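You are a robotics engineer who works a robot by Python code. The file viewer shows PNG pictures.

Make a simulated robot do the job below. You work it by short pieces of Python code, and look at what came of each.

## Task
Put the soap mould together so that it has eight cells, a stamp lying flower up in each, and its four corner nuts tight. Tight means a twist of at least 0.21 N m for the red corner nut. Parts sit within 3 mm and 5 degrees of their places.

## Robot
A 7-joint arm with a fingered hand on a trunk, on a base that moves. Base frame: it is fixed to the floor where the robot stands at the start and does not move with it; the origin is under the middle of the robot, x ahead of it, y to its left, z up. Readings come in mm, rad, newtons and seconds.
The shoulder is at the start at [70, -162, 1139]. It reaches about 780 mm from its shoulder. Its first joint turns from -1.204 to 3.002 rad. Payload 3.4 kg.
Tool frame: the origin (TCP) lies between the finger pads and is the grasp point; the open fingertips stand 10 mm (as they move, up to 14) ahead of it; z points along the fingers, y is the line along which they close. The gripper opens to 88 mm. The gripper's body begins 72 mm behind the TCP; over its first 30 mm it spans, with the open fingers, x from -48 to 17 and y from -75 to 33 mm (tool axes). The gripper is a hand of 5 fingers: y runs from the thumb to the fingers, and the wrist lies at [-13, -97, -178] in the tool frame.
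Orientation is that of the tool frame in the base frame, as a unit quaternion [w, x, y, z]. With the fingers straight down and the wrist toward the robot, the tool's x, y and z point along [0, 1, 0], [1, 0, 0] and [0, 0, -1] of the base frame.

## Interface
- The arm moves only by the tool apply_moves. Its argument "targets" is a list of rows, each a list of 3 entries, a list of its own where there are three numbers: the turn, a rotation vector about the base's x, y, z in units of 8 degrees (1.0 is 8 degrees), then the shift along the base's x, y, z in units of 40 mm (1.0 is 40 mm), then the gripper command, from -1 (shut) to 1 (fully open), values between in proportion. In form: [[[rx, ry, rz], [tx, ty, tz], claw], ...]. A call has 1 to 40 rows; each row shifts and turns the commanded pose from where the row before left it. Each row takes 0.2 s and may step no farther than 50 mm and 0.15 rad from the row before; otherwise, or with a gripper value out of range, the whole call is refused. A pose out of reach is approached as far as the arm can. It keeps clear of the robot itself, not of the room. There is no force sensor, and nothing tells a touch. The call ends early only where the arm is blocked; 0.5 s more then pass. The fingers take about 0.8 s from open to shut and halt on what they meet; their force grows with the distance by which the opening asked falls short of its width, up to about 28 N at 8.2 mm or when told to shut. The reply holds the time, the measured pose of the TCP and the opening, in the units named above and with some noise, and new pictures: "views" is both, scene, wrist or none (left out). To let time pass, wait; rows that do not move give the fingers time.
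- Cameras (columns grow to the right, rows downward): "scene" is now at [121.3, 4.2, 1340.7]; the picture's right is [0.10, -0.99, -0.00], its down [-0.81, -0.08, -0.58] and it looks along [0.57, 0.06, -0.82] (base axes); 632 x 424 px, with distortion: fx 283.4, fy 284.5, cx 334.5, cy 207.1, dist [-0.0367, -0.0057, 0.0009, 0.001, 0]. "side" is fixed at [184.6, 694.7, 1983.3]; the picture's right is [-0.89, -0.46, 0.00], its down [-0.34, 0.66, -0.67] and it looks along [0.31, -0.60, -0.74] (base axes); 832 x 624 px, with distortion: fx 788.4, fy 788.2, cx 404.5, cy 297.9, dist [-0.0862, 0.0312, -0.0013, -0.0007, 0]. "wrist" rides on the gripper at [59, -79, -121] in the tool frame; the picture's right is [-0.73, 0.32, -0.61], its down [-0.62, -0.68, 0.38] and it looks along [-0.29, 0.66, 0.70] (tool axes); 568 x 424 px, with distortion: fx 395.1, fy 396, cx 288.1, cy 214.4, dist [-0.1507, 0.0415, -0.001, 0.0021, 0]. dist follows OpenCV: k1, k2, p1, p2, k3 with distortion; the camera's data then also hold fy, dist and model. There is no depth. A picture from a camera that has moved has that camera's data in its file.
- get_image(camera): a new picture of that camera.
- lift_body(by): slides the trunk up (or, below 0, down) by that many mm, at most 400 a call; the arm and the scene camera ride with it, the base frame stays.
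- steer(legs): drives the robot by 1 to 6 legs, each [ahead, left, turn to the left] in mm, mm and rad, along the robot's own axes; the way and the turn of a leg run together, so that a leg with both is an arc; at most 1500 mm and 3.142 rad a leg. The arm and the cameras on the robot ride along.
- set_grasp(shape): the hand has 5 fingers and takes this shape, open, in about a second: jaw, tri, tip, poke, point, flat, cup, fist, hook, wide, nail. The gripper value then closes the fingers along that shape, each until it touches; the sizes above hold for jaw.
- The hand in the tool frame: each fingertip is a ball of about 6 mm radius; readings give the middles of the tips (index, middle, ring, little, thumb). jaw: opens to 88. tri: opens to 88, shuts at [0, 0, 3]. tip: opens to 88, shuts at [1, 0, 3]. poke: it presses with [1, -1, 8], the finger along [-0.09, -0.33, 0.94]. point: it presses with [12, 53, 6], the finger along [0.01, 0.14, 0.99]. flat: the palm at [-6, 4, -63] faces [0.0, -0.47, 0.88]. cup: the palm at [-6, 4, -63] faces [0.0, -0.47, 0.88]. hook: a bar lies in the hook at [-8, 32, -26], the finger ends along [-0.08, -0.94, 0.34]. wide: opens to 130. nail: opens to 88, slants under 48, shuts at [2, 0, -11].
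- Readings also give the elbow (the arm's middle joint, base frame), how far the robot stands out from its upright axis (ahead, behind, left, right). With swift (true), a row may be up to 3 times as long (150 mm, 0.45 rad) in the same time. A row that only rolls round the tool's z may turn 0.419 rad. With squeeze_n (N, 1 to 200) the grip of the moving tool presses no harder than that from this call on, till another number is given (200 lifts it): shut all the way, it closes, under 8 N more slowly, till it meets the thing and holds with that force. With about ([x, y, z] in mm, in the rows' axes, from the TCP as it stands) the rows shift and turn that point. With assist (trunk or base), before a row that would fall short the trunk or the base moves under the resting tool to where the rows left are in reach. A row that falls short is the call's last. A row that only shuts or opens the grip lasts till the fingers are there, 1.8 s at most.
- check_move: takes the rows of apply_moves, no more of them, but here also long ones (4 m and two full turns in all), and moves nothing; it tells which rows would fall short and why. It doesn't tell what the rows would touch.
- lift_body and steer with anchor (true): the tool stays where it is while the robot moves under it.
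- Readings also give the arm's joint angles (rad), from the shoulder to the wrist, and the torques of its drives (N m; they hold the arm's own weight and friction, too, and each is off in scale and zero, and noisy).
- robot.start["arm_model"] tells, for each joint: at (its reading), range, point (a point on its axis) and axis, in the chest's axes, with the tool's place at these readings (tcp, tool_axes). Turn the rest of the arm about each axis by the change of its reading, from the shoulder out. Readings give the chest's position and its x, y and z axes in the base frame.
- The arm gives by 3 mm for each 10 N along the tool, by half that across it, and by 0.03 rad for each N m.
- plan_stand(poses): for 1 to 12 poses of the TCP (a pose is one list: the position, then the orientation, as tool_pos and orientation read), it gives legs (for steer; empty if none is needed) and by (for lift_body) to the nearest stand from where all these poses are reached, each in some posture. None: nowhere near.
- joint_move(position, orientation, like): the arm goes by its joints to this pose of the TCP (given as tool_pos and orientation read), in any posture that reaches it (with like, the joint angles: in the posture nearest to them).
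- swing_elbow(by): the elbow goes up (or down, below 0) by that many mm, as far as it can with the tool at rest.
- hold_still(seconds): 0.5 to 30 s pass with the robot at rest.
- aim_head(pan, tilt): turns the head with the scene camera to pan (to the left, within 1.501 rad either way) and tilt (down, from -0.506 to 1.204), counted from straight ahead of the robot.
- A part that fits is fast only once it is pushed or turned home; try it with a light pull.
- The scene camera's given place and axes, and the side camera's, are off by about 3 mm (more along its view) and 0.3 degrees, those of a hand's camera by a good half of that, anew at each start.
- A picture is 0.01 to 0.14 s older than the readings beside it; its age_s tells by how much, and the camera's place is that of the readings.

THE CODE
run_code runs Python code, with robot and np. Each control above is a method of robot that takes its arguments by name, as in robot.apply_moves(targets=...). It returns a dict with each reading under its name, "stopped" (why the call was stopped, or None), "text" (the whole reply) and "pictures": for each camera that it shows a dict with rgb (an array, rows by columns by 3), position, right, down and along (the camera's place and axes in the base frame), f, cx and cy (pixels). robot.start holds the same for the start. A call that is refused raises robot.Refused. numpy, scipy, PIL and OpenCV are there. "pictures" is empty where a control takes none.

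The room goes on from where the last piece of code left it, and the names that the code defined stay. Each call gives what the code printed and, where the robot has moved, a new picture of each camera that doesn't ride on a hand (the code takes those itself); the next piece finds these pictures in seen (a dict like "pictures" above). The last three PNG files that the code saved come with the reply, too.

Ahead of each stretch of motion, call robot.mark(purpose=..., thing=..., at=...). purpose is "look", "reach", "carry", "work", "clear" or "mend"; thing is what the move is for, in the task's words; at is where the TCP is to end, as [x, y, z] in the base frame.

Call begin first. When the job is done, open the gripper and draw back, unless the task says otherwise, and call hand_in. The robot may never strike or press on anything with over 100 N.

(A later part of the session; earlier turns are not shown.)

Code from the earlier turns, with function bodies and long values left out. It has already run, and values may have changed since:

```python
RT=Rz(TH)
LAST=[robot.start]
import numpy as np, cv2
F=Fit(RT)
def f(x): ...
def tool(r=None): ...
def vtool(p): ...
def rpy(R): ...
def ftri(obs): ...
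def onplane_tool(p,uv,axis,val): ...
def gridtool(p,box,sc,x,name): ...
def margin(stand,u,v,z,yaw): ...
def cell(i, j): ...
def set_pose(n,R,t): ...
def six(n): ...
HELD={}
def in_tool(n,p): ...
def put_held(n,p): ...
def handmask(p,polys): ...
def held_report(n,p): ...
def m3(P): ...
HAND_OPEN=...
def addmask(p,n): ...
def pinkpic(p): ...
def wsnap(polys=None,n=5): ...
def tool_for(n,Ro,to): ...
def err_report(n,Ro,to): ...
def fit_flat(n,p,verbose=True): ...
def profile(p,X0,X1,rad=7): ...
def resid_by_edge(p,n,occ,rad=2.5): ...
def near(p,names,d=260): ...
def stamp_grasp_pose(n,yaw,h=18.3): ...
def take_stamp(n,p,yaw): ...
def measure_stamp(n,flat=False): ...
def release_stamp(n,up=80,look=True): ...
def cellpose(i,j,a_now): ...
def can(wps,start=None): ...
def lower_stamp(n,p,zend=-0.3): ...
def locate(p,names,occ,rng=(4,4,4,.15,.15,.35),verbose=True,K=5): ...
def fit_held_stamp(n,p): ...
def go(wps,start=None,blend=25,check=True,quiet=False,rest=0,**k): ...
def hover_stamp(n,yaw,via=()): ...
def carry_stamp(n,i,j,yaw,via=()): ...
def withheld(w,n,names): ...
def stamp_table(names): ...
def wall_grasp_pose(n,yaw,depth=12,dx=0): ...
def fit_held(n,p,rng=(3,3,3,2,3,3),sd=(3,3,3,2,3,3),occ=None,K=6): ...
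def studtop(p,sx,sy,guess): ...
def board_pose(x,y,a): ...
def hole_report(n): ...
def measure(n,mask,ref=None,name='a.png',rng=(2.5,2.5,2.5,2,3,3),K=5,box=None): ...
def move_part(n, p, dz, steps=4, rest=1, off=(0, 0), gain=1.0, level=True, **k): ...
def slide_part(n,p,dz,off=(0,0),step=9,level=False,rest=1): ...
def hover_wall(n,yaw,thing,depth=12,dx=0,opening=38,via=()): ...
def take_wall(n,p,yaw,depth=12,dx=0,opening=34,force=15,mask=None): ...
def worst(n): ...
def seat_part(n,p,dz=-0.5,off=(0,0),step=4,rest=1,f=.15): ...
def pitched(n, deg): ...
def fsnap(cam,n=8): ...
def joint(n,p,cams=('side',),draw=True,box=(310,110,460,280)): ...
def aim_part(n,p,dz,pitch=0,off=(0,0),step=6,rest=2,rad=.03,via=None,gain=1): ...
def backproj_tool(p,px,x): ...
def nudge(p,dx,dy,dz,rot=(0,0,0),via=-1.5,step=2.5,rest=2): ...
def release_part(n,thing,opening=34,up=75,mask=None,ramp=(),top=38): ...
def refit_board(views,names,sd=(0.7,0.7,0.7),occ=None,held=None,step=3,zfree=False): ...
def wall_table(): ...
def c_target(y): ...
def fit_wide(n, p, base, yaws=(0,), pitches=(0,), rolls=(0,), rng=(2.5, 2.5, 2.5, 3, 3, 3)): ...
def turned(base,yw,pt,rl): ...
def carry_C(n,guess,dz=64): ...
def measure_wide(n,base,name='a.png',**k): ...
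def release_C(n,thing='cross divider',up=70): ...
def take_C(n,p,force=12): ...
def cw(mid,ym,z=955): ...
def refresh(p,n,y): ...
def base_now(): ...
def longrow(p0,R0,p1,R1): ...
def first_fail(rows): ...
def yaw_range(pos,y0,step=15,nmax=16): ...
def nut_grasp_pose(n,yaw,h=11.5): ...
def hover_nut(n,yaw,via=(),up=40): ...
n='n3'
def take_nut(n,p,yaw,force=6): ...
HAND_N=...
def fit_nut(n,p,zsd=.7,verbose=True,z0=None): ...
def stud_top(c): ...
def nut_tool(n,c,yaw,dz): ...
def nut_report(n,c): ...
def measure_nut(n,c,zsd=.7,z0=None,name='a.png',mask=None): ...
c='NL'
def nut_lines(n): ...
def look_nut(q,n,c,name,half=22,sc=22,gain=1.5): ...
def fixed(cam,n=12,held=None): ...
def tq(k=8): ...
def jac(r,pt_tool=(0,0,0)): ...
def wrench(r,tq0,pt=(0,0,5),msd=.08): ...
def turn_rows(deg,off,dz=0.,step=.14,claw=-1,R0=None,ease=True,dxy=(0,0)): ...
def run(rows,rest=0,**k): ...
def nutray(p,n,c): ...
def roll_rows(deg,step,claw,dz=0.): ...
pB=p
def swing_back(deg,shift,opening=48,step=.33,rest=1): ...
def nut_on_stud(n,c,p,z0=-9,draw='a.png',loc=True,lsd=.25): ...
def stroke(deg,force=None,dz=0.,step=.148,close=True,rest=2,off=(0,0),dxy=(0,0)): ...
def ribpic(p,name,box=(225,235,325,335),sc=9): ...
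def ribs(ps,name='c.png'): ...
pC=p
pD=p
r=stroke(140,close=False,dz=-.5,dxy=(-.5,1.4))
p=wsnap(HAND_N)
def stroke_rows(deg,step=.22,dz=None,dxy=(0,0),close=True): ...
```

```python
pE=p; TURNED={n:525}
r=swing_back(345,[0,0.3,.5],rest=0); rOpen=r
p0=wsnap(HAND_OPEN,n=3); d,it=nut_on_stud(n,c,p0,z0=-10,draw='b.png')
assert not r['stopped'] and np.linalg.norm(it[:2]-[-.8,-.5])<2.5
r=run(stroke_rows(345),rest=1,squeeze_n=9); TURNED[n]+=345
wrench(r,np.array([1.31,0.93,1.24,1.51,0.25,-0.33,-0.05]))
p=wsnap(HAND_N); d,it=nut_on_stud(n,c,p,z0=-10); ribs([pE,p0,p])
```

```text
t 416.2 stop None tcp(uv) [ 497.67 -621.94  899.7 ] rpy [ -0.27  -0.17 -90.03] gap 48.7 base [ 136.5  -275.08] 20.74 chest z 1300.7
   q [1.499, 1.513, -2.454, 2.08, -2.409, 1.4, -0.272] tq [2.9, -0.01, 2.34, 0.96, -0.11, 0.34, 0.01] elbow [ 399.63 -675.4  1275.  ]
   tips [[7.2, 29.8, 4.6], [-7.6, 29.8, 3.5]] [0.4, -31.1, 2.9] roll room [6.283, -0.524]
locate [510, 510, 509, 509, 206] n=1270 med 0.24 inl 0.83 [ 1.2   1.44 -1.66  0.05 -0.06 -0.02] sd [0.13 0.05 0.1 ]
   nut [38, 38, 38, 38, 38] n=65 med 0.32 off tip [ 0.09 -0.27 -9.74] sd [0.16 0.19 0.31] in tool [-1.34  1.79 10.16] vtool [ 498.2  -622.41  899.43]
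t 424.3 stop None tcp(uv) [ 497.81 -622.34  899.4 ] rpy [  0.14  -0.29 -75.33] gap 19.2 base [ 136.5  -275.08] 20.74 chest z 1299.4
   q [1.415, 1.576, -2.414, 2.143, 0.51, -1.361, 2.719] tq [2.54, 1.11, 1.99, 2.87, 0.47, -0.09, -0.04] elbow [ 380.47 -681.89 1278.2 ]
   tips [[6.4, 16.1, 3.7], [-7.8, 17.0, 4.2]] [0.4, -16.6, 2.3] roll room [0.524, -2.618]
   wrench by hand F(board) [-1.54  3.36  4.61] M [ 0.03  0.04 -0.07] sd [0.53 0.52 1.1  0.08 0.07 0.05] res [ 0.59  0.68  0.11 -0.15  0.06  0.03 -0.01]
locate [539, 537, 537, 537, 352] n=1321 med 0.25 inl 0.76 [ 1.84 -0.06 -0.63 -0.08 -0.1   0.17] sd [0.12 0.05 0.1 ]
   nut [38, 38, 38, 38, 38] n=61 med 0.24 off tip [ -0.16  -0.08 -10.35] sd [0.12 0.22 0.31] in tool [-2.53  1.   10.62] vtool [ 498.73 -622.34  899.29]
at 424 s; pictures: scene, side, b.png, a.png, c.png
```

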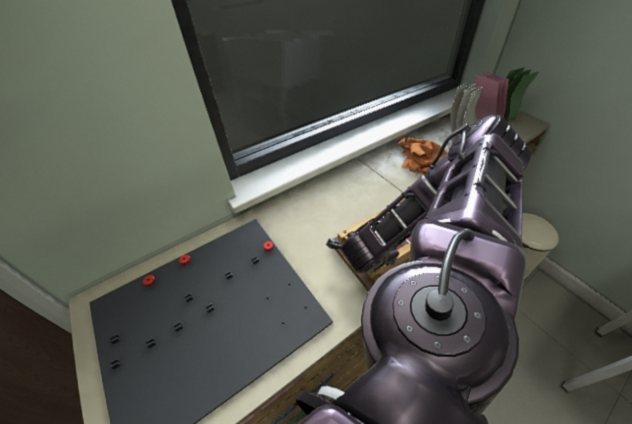

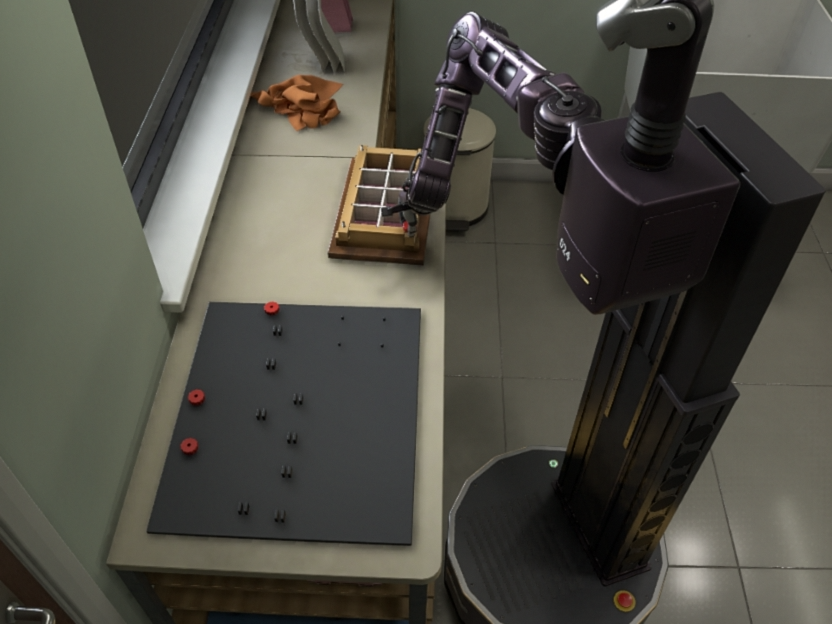

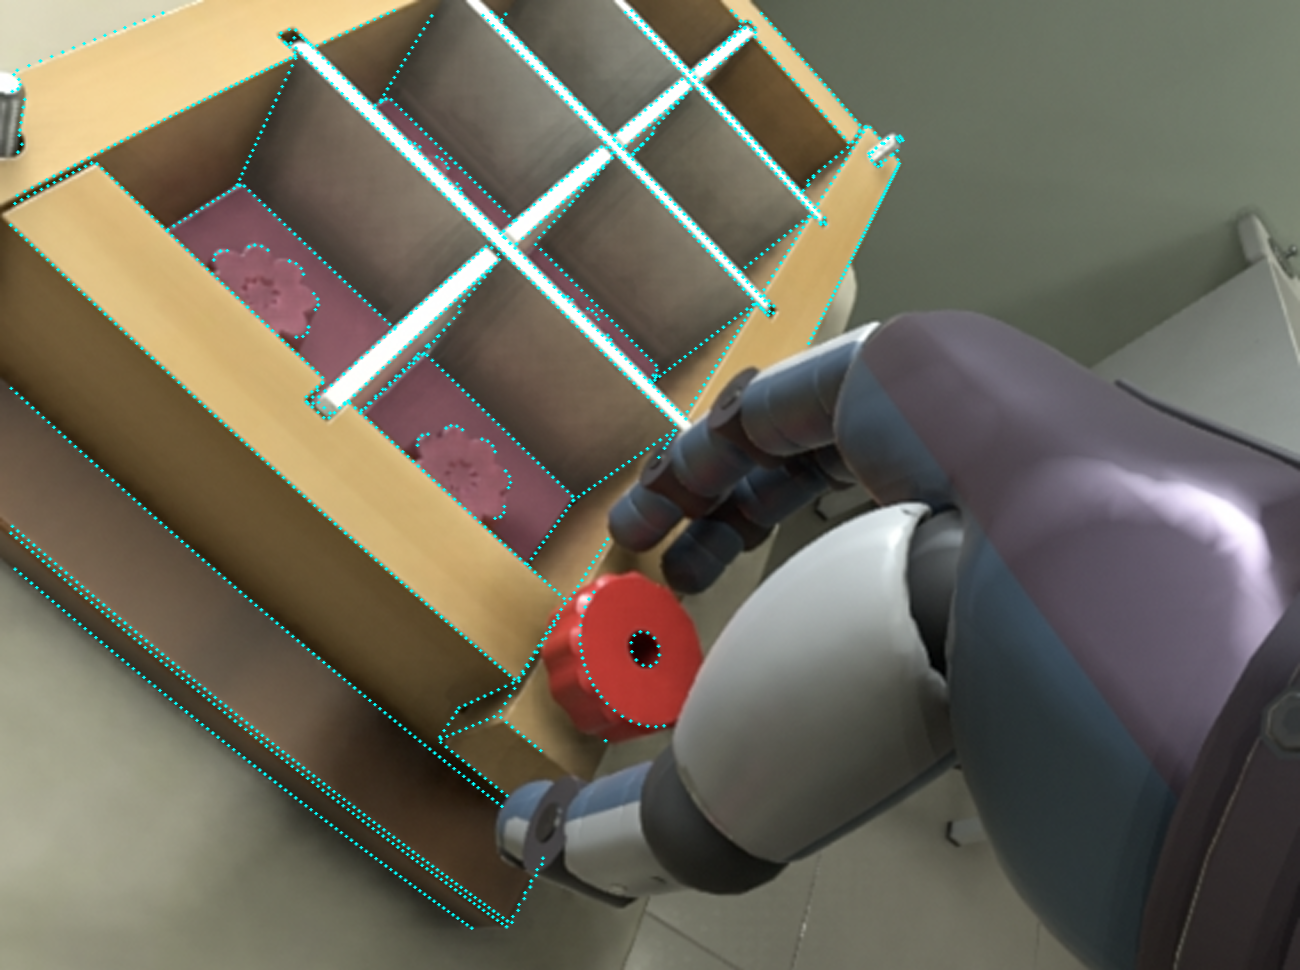

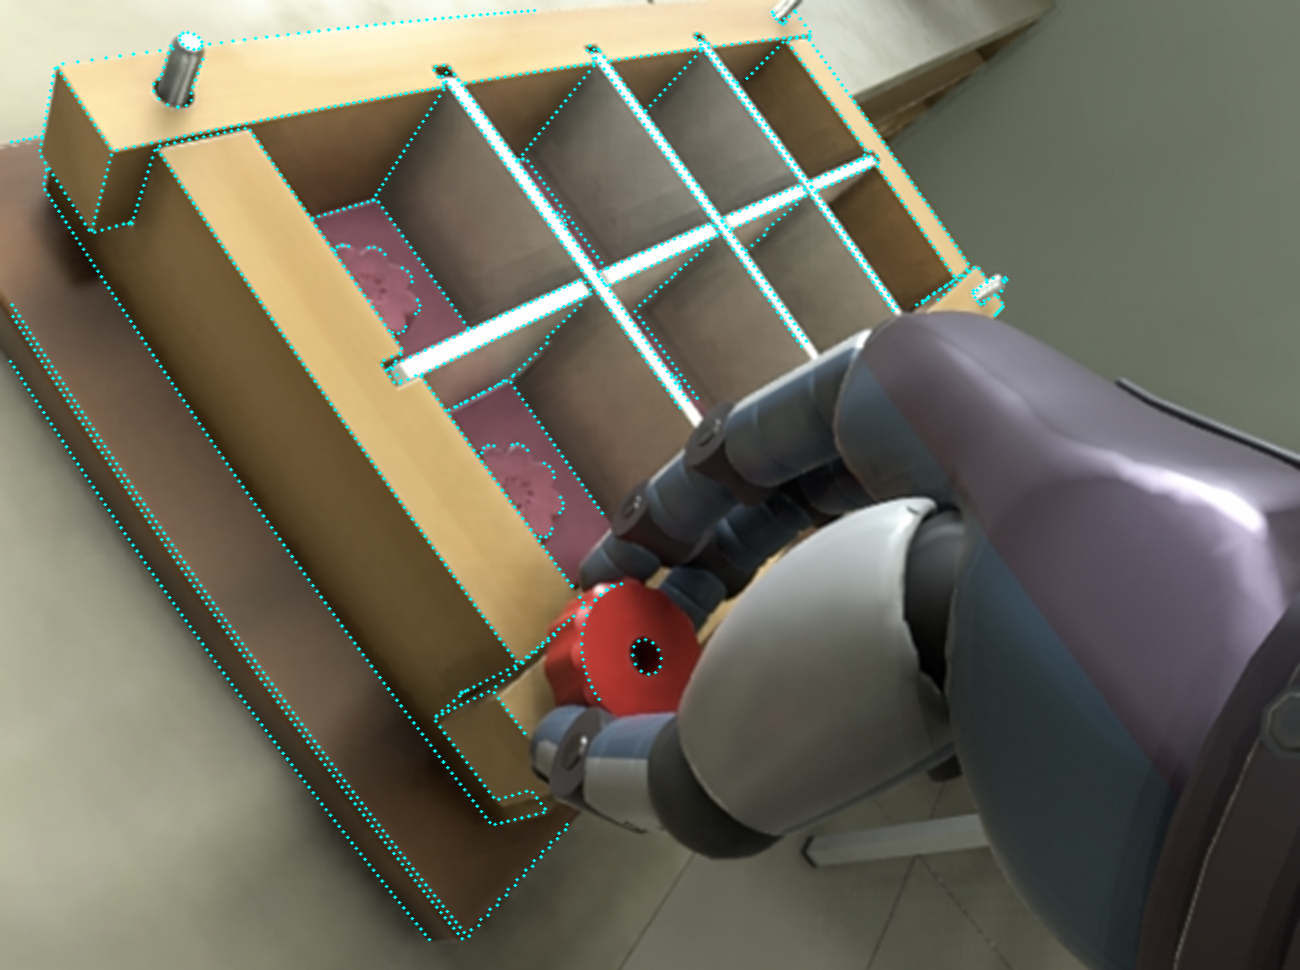

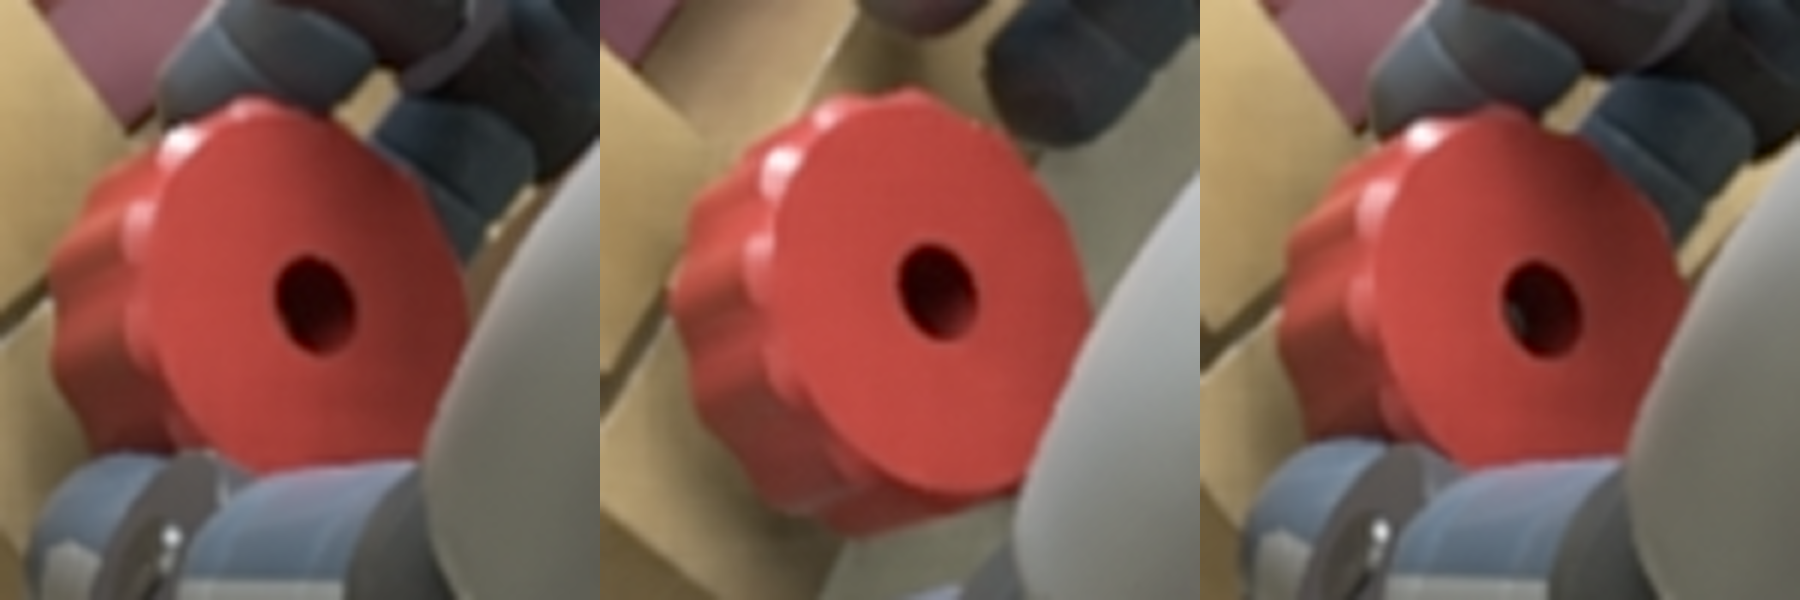

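```python
def cycle(n,c,back,deg,z0,force=9,aim=(0,0),zt=1.2,ref=None,step=.22):
    tgt=stud_top(c)+[aim[0],aim[1],zt]
    r=swing_back(back,np.clip(tgt-tool()[0],-2.5,2.5)*.8,rest=0)
    p0=wsnap(HAND_OPEN,n=3); d,it=nut_on_stud(n,c,p0,z0=z0,draw=None)
    assert not r['stopped'] and np.linalg.norm(it[:2]-[-.8,-.3])<3.2
    dxy=np.clip((tgt-tool()[0])[:2],-2,2)*.6
    r=run(stroke_rows(deg,dxy=dxy,step=step),rest=1,squeeze_n=force); TURNED[n]+=deg
    if ref is not None: wrench(r,ref)
    p=wsnap(HAND_N); d,it=nut_on_stud(n,c,p,z0=z0-deg/360); ribs([p0,p]); print('turned',TURNED[n]); return p0,p
REF=np.array([1.31,0.93,1.24,1.51,0.25,-0.33,-0.05])
p0,p=cycle(n,c,345,345,-10.4,aim=(-.3,0),ref=REF)
```

```text
t 429.7 stop None tcp(uv) [ 495.15 -623.3   900.7 ] rpy [ -0.05  -0.22 -89.69] gap 48.0 base [ 136.5  -275.08] 20.74 chest z 1300.7
   q [1.442, 1.518, -2.402, 2.086, -2.423, 1.401, -0.271] tq [2.77, 1.07, 2.14, 1.47, -0.29, 0.28, -0.01] elbow [ 399.57 -674.82 1274.  ]
   tips [[7.4, 30.5, 3.6], [-7.0, 30.8, 2.4]] [0.1, -30.3, 2.0] roll room [6.283, -0.524]
locate [407, 398, 393, 380, 371] n=1276 med 0.26 inl 0.81 [ 2.97 -0.68 -1.77 -0.07 -0.11 -1.17] sd [0.14 0.05 0.1 ]
   nut [45, 45, 45, 44, 44] n=77 med 0.32 off tip [  0.01  -0.24 -10.54] sd [0.16 0.19 0.32] in tool [-0.11  1.46 10.77] vtool [ 496.88 -622.66  899.25]
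t 437.6 stop None tcp(uv) [ 495.17 -623.97  898.8 ] rpy [  0.04   0.11 -75.22] gap 19.0 base [ 136.5  -275.08] 20.74 chest z 1303.0
   q [1.468, 1.573, -2.482, 2.131, 0.504, -1.34, 2.723] tq [3.18, -0.18, 2.66, 1.61, -0.34, 0.0, 0.07] elbow [ 382.4  -682.24 1280.5 ]
   tips [[8.0, 15.8, 3.5], [-7.1, 14.9, 2.2]] [0.9, -18.0, 3.7] roll room [0.524, -2.793]
   wrench by hand F(board) [3.04 1.72 0.63] M [-0.   -0.   -0.01] sd [0.53 0.52 1.12 0.08 0.07 0.05] res [ 0.36 -0.07 -0.09  0.01 -0.   -0.    0.  ]
locate [508, 508, 508, 507, 240] n=1307 med 0.24 inl 0.78 [-0.29  1.59  0.55 -0.05  0.02  0.87] sd [0.13 0.05 0.11]
   nut [33, 33, 33, 33, 33] n=53 med 0.23 off tip [ -0.14  -0.05 -11.33] sd [0.12 0.22 0.32] in tool [-0.37  0.67 11.34] vtool [ 496.81 -623.26  899.03]
turned 1215
at 438 s; pictures: scene, side, a.png, c.png
```

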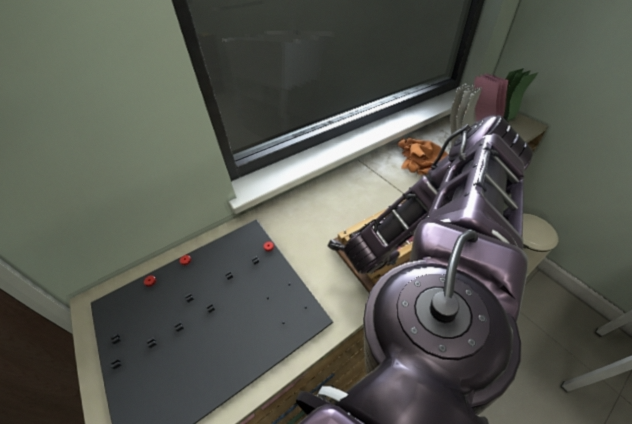

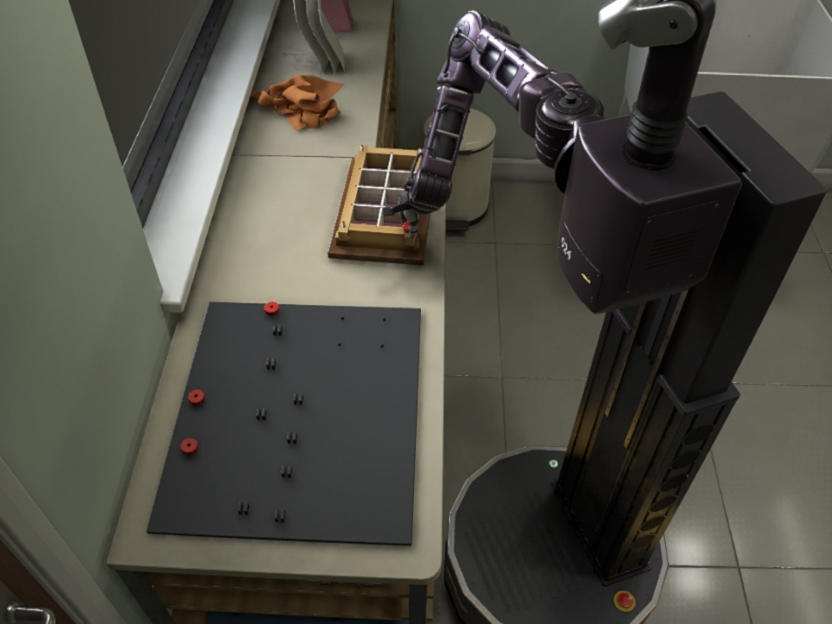

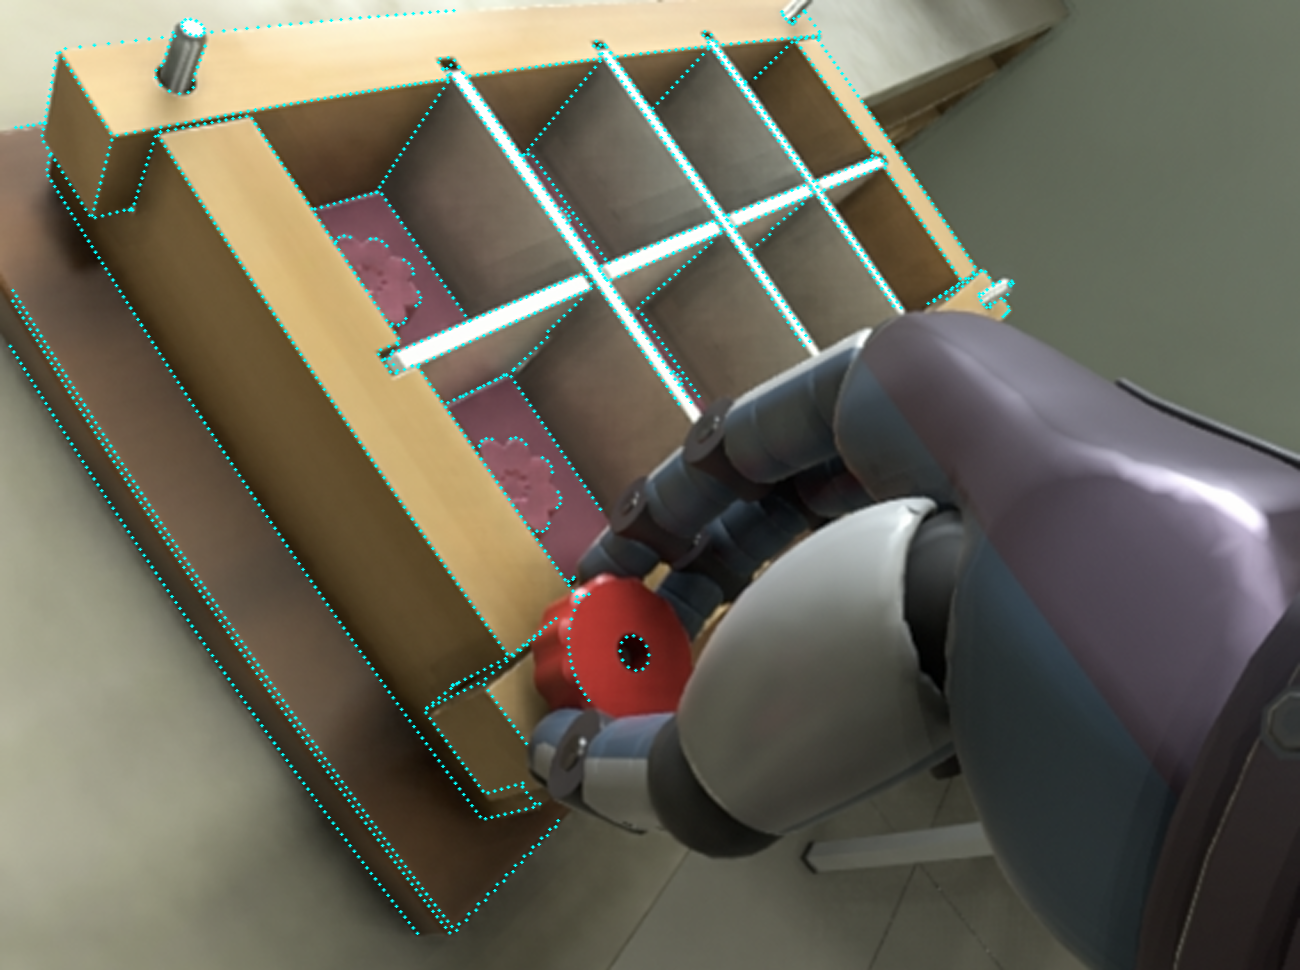

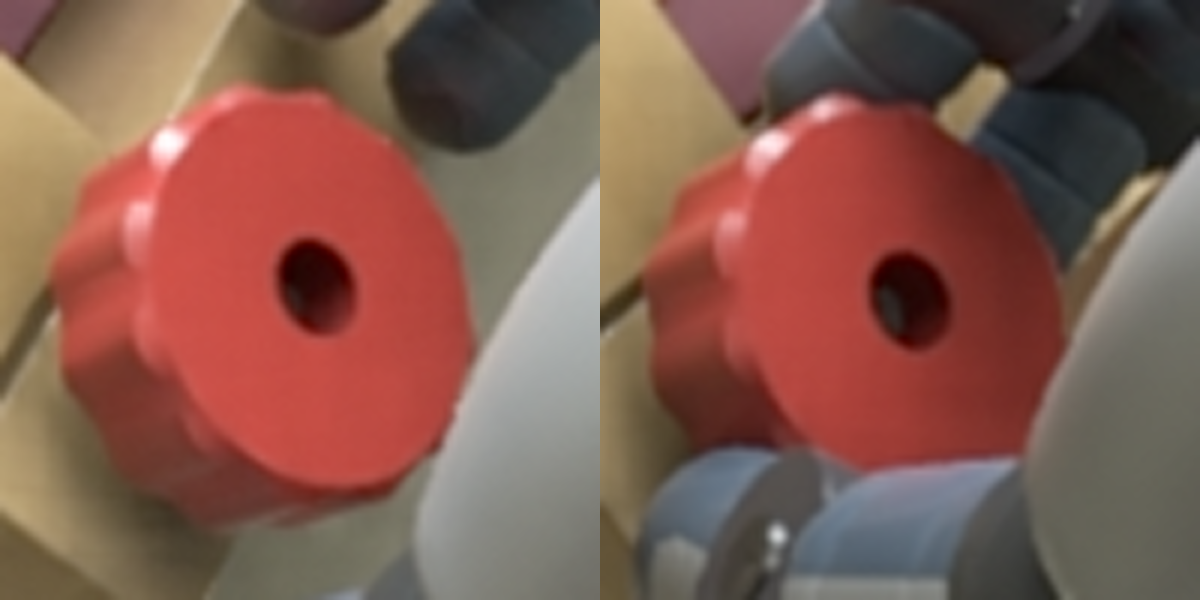

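```python
tgt=stud_top(c)+[-.5,0,1.5]
r=swing_back(345,np.clip(tgt-tool()[0],-2.5,2.5)*.8,rest=1)
p0=wsnap(HAND_OPEN,n=3); d,it=nut_on_stud(n,c,p0,z0=-11.4,draw=None)
assert not r['stopped'] and np.linalg.norm(it[:2]-[-.8,-.3])<3.2
r=run(stroke_rows(205,dxy=np.clip((tgt-tool()[0])[:2],-2,2)*.6),rest=2,squeeze_n=9); TURNED[n]+=205
wrench(r,np.array([0.31,4.77,2.4,-2.07,0.02,-0.03,0.01])); wrench(r,np.array([0.34,1.73,1.24,0.84,0.37,0.59,0.08]))
p=wsnap(HAND_N); d,it=nut_on_stud(n,c,p,z0=-12); ribs([p0,p])
```

```text
t 443.1 stop None tcp(uv) [ 497.31 -623.65  901.4 ] rpy [ -0.14  -0.09 -89.67] gap 48.7 base [ 136.5  -275.08] 20.74 chest z 1300.5
   q [1.466, 1.515, -2.426, 2.082, -2.419, 1.398, -0.276] tq [2.92, 0.98, 2.2, 1.48, -0.26, 0.31, 0.05] elbow [ 397.38 -671.48 1278.8 ]
   tips [[6.8, 29.7, 2.6], [-7.0, 30.5, 2.0]] [0.3, -30.5, 3.2] roll room [6.283, -0.524]
locate [507, 507, 507, 507, 449] n=1262 med 0.24 inl 0.86 [ 2.68  0.15 -1.14  0.06 -0.02 -0.3 ] sd [0.12 0.05 0.1 ]
   nut [38, 38, 38, 38, 38] n=73 med 0.38 off tip [  0.09  -0.26 -11.61] sd [0.16 0.2  0.32] in tool [-1.23  1.49 11.71] vtool [ 498.08 -622.68  899.12]
t 449.6 stop None tcp(uv) [ 496.57 -624.52  899.6 ] rpy [-0.   -0.34 65.24] gap 22.3 base [ 136.5  -275.08] 20.74 chest z 1299.2
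   q [1.14, 1.768, -2.18, 1.602, -0.166, 0.572, 0.958] tq [1.27, 3.64, 3.29, 0.68, 0.59, 0.45, 0.13] elbow [ 328.19 -701.79 1303.3 ]
   tips [[8.3, 16.3, 3.2], [-8.1, 16.2, 4.6]] [-0.3, -18.0, 1.0] roll room [1.222, -4.014]
   wrench by hand F(board) [ 0.82  5.66 -0.83] M [-0.03 -0.08 -0.13] sd [0.52 0.55 1.15 0.08 0.08 0.05] res [-0.24  1.1  -0.03  0.67  0.06 -0.1  -0.02]
   wrench by hand F(board) [ 1.59 -1.5   6.93] M [-0.06  0.   -0.08] sd [0.52 0.55 1.15 0.08 0.08 0.05] res [-0.37  0.58  0.27  0.55 -0.14 -0.08  0.02]
locate [111, 111, 111, 102, 92] n=311 med 0.21 inl 0.81 [ 1.31  1.01 -3.77 -0.    0.   -0.05] sd [0.15 0.31 0.17]
   nut [30, 30, 30, 25, 20] n=82 med 0.42 off tip [  0.82  -0.7  -11.16] sd [0.2  0.16 0.32] in tool [ 0.12 -2.17  9.31] vtool [ 498.57 -622.83  897.18]
at 450 s; pictures: scene, side, a.png, c.png
```

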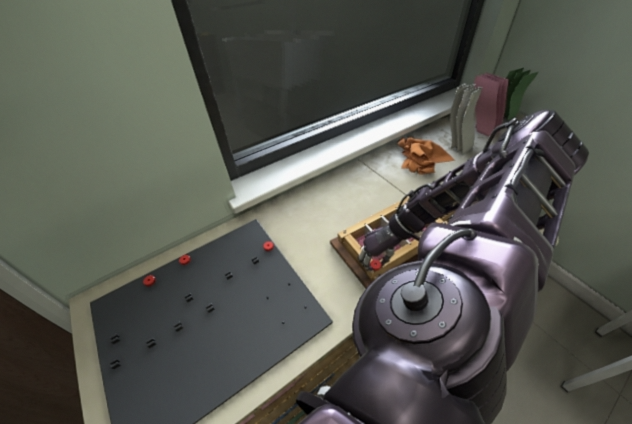

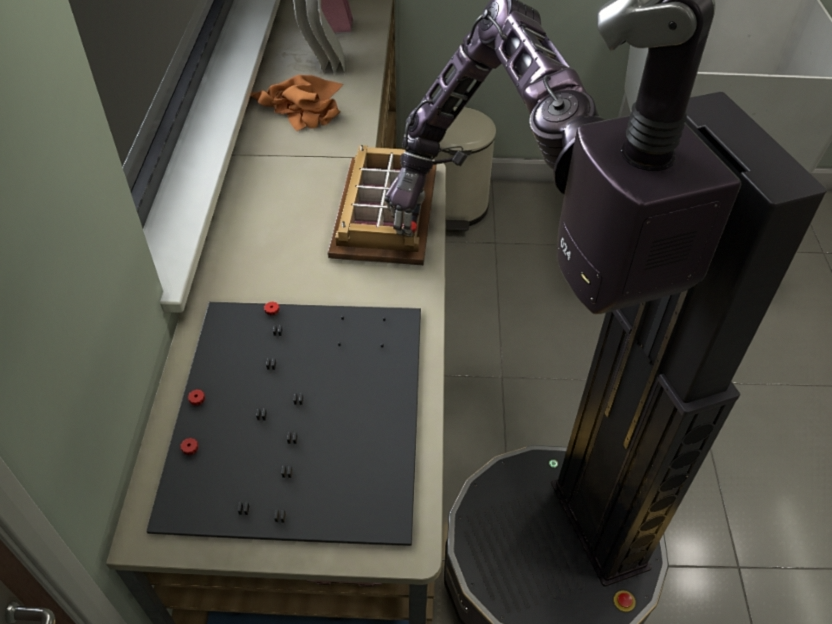

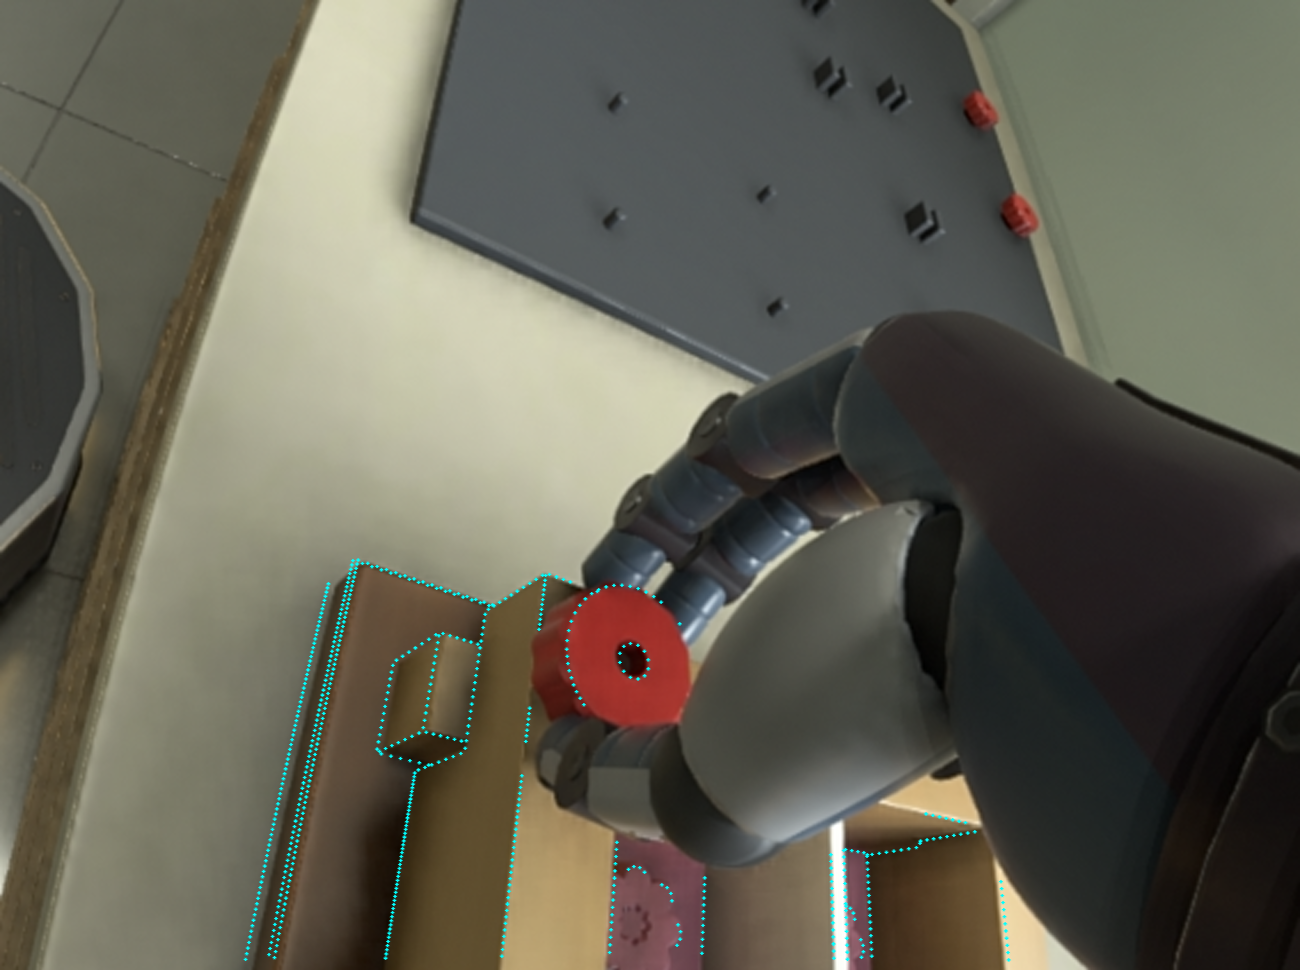

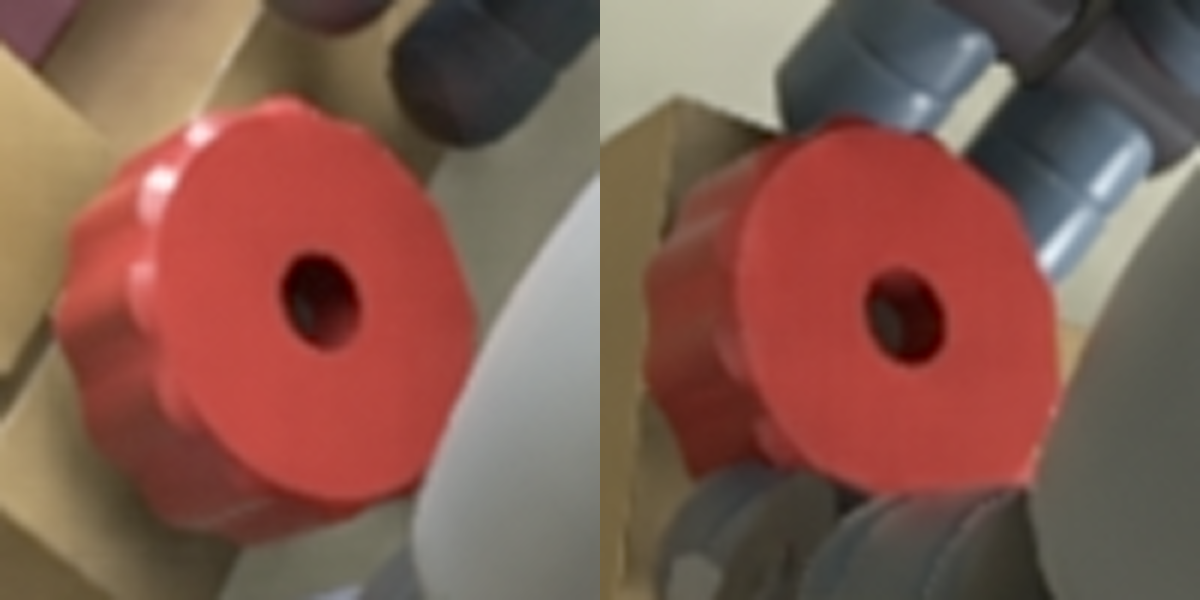

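```python
def rib_phase(p,n,verbose=True,hole=True):
    # rib phase (deg, mod 30) in the hand's frame and in the table frame, from the red outline at the lower rim of the head
    R,t=F.pose(n); img=p['img'].astype(np.float32); ch=(img[...,0]-img[...,1])/(img[...,0]+img[...,1]+8)
    Rc,o=F.cam(p); az=np.degrees(np.arctan2(*(o-t)[[1,0]])); th=az+np.arange(-55,66,1.); rr=np.arange(11,18,.1)
    P_=np.array([t+R@[r_*np.cos(np.radians(a)),r_*np.sin(np.radians(a)),5.2] for a in th for r_ in rr]); u=F.proj(p,P_).astype(np.float32)
    v=cv2.remap(ch,u[:,0].reshape(len(th),-1),u[:,1].reshape(len(th),-1),cv2.INTER_CUBIC)
    ins=np.median(v[:,:12],1,keepdims=True); out=np.median(v[:,-10:],1,keepdims=True); f=np.clip((v-out)/(ins-out+1e-6),0,1); e=11+f.sum(1)*.1
    ok=((ins-out)[:,0]>.15)&(np.abs(e-np.median(e))<1.5); a=np.radians(th); x=(th-az)/60
    A=np.c_[np.cos(12*a),np.sin(12*a),np.ones_like(x),x,x*x][ok]; co=np.linalg.lstsq(A,e[ok],rcond=None)[0]
    ph=np.degrees(np.arctan2(co[1],co[0]))/12%30; Rt=vtool(p)[1]; yaw=np.degrees(np.arctan2(Rt[1,1],Rt[0,1]))
    if verbose: print('   ribs: table %.1f  hand %.1f  (yaw %.1f, amp %.2f, rms %.2f, n %d, r %.1f)'%(ph,(ph-yaw)%30,yaw,np.hypot(*co[:2]),np.std(A@co-e[ok]),ok.sum(),co[2]))
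    return ph,(ph-yaw)%30
def reseat(p,z0):
    nut_on_stud(n,c,p,z0=z0,draw=None,loc=False,lsd=1.)
for nm_,x,z_ in(('B',pB,-8.7),('C',pC,-9.5),('D',pD,-8),('E',pE,-9.5),('p0',p0,-11.6),('p',p,-11.5)):
    print(nm_); reseat(x,z_); rib_phase(x,n)
```

```text
B
   nut [43, 43, 43, 43, 43] n=63 med 0.16 off tip [-0.45 -0.95 -9.87] sd [0.18 0.48 0.61] in tool [-3.16  0.8  11.14] vtool [ 499.09 -623.24  900.28]
   ribs: table 22.5  hand 7.6  (yaw -75.2, amp 0.29, rms 0.16, n 66, r 14.3)
C
   nut [50, 50, 50, 50, 50] n=70 med 0.16 off tip [ -1.28  -0.31 -11.34] sd [0.39 0.12 0.5 ] in tool [-2.36  0.29 10.92] vtool [ 497.33 -625.61  898.6 ]
   ribs: table 20.3  hand 5.2  (yaw -134.9, amp 0.30, rms 0.25, n 108, r 14.9)
D
   nut [42, 42, 42, 42, 42] n=57 med 0.15 off tip [ 1.31 -0.15 -8.43] sd [0.45 0.29 0.66] in tool [-0.44  0.45 10.14] vtool [ 497.59 -624.46  900.74]
   ribs: table 14.8  hand 9.7  (yaw 65.0, amp 0.19, rms 0.15, n 71, r 14.3)
E
   nut [36, 36, 36, 36, 36] n=54 med 0.20 off tip [ -0.45  -0.8  -10.48] sd [0.2  0.49 0.64] in tool [-0.88  0.42 11.26] vtool [ 496.98 -624.03  899.8 ]
   ribs: table 27.7  hand 12.7  (yaw -75.0, amp 0.30, rms 0.20, n 71, r 14.3)
p0
   nut [47, 47, 47, 47, 47] n=73 med 0.25 off tip [ -0.68  -1.46 -13.36] sd [0.29 0.37 0.57] in tool [-2.08  2.63 13.47] vtool [ 498.08 -622.68  899.12]
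   ribs: table 1.8  hand 1.7  (yaw -89.9, amp 0.38, rms 0.17, n 121, r 14.8)
p
   nut [58, 58, 58, 58, 58] n=86 med 0.18 off tip [  2.78   0.85 -14.33] sd [0.38 0.27 0.53] in tool [-1.19 -0.04 12.48] vtool [ 498.57 -622.83  897.18]
   ribs: table 16.2  hand 11.1  (yaw 65.1, amp 0.22, rms 0.22, n 75, r 14.2)
at 450 s; pictures: none, as the robot has not moved
```

```python
pF=p; rF=LAST[0]
r=stroke(20,close=False,step=.12,dz=-.3); TURNED[n]+=20
wrench(r,np.array(rF['joint torques']))
p=wsnap(HAND_N); nut_on_stud(n,c,p,z0=-12,lsd=1.); rib_phase(p,n); ribs([pF,p])
```

```text
t 451.2 stop None tcp(uv) [ 496.75 -624.38  899.4 ] rpy [-0.34 -0.06 44.98] gap 21.9 base [ 136.5  -275.08] 20.74 chest z 1299.3
   q [1.23, 1.859, -2.267, 1.745, 0.002, 0.3, 1.026] tq [-0.11, 2.85, 3.01, 1.03, 0.26, 0.4, 0.09] elbow [ 299.   -704.24 1306.7 ]
   tips [[7.4, 16.3, 2.8], [-8.3, 14.7, 3.4]] [-0.3, -18.0, 1.0] roll room [0.873, -4.363]
   wrench by hand F(board) [-0.07  0.63 -2.71] M [-0.03  0.04  0.09] sd [0.69 0.56 1.41 0.08 0.08 0.05] res [-1.02 -0.23  0.31  0.17 -0.19 -0.04  0.03]
locate [130, 130, 130, 129, 120] n=312 med 0.28 inl 0.77 [ 0.46  0.49 -0.84 -0.08  0.1   0.07] sd [0.2  0.27 0.21]
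   nut [63, 63, 63, 63, 63] n=85 med 0.19 off tip [  1.15   0.29 -13.74] sd [0.42 0.13 0.5 ] in tool [-1.04  0.25 13.02] vtool [ 496.99 -623.15  898.3 ]
   ribs: table 25.8  hand 10.7  (yaw 45.0, amp 0.21, rms 0.25, n 74, r 14.4)
at 451 s; pictures: scene, side, a.png, c.png
```

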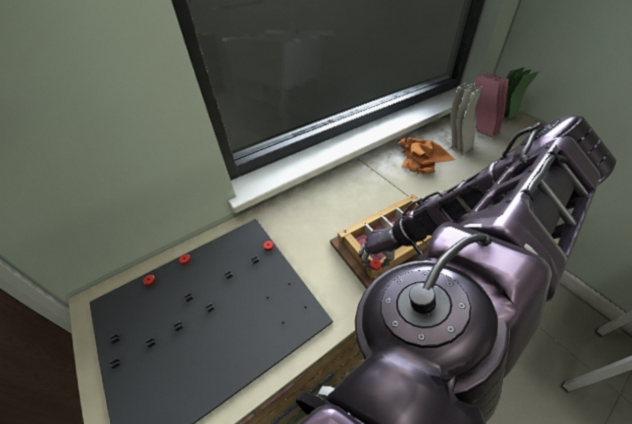

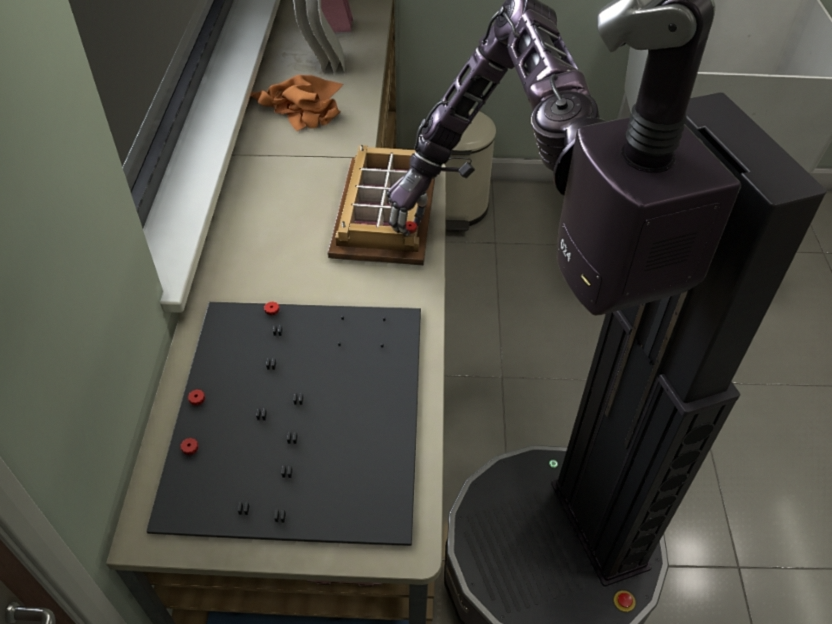

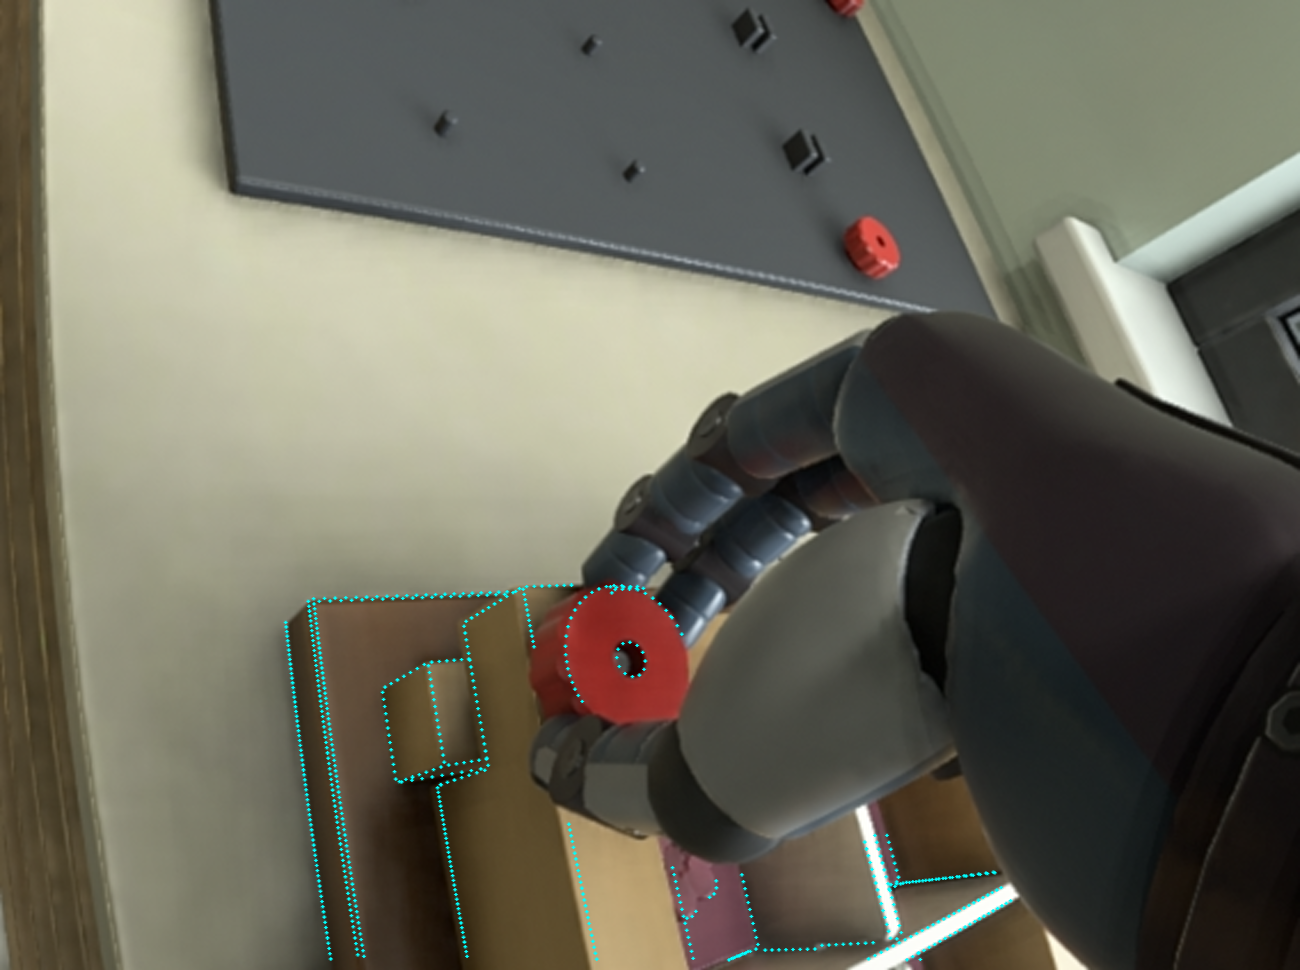

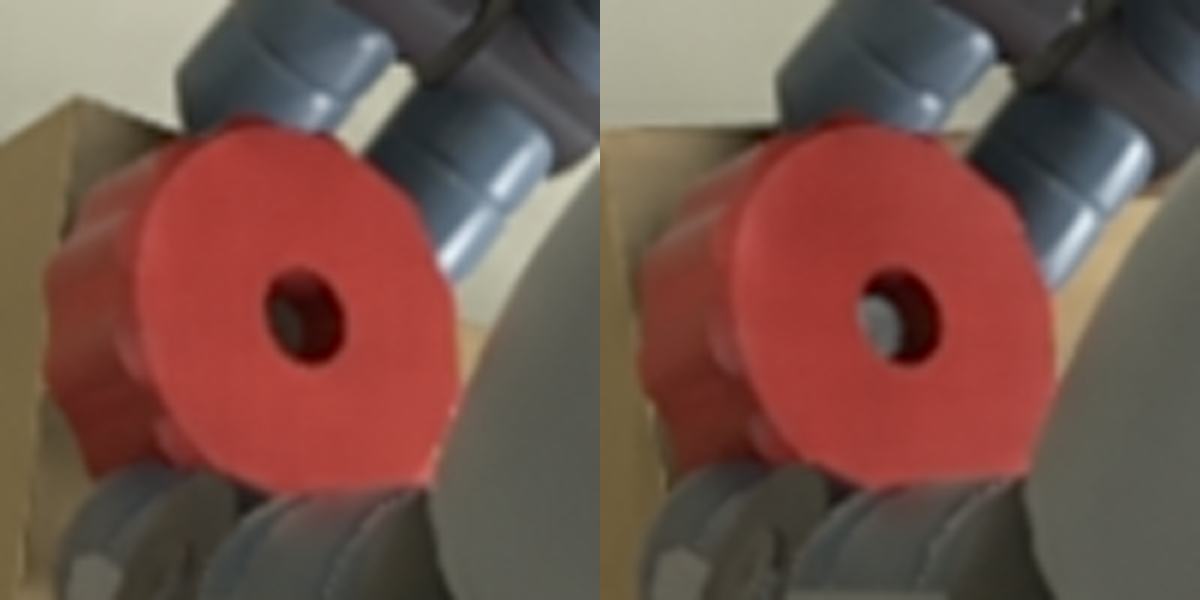

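```python
pF=p; rF=LAST[0]
r=stroke(50,close=False,step=.14,dz=0); TURNED[n]+=50
p=wsnap(HAND_N); nut_on_stud(n,c,p,z0=-12,lsd=1.); rib_phase(p,n); ribs([pF,p])
```

```text
t 453.3 stop None tcp(uv) [ 496.38 -624.21  899.5 ] rpy [ 0.16 -0.03 -4.74] gap 21.8 base [ 136.5  -275.08] 20.74 chest z 1300.8
   q [1.728, 2.129, -2.552, 2.047, 0.176, -0.482, 1.274] tq [-2.14, -1.58, 3.58, 2.41, -0.23, 0.3, 0.04] elbow [ 218.02 -703.85 1255.9 ]
   tips [[7.4, 16.3, 2.8], [-8.5, 16.1, 3.4]] [-0.3, -18.0, 1.0] roll room [0.0, -5.236]
locate [184, 184, 183, 177, 162] n=509 med 0.25 inl 0.79 [ 1.86  1.1  -0.79 -0.09 -0.09 -0.22] sd [0.15 0.14 0.24]
   nut [58, 58, 58, 58, 58] n=87 med 0.18 off tip [  1.88  -0.86 -13.56] sd [0.37 0.27 0.53] in tool [-1.86  0.6  13.33] vtool [ 498.13 -623.07  898.8 ]
   ribs: table 12.5  hand 17.3  (yaw -4.8, amp 0.11, rms 0.16, n 74, r 14.9)
at 453 s; pictures: scene, side, a.png, c.png
```

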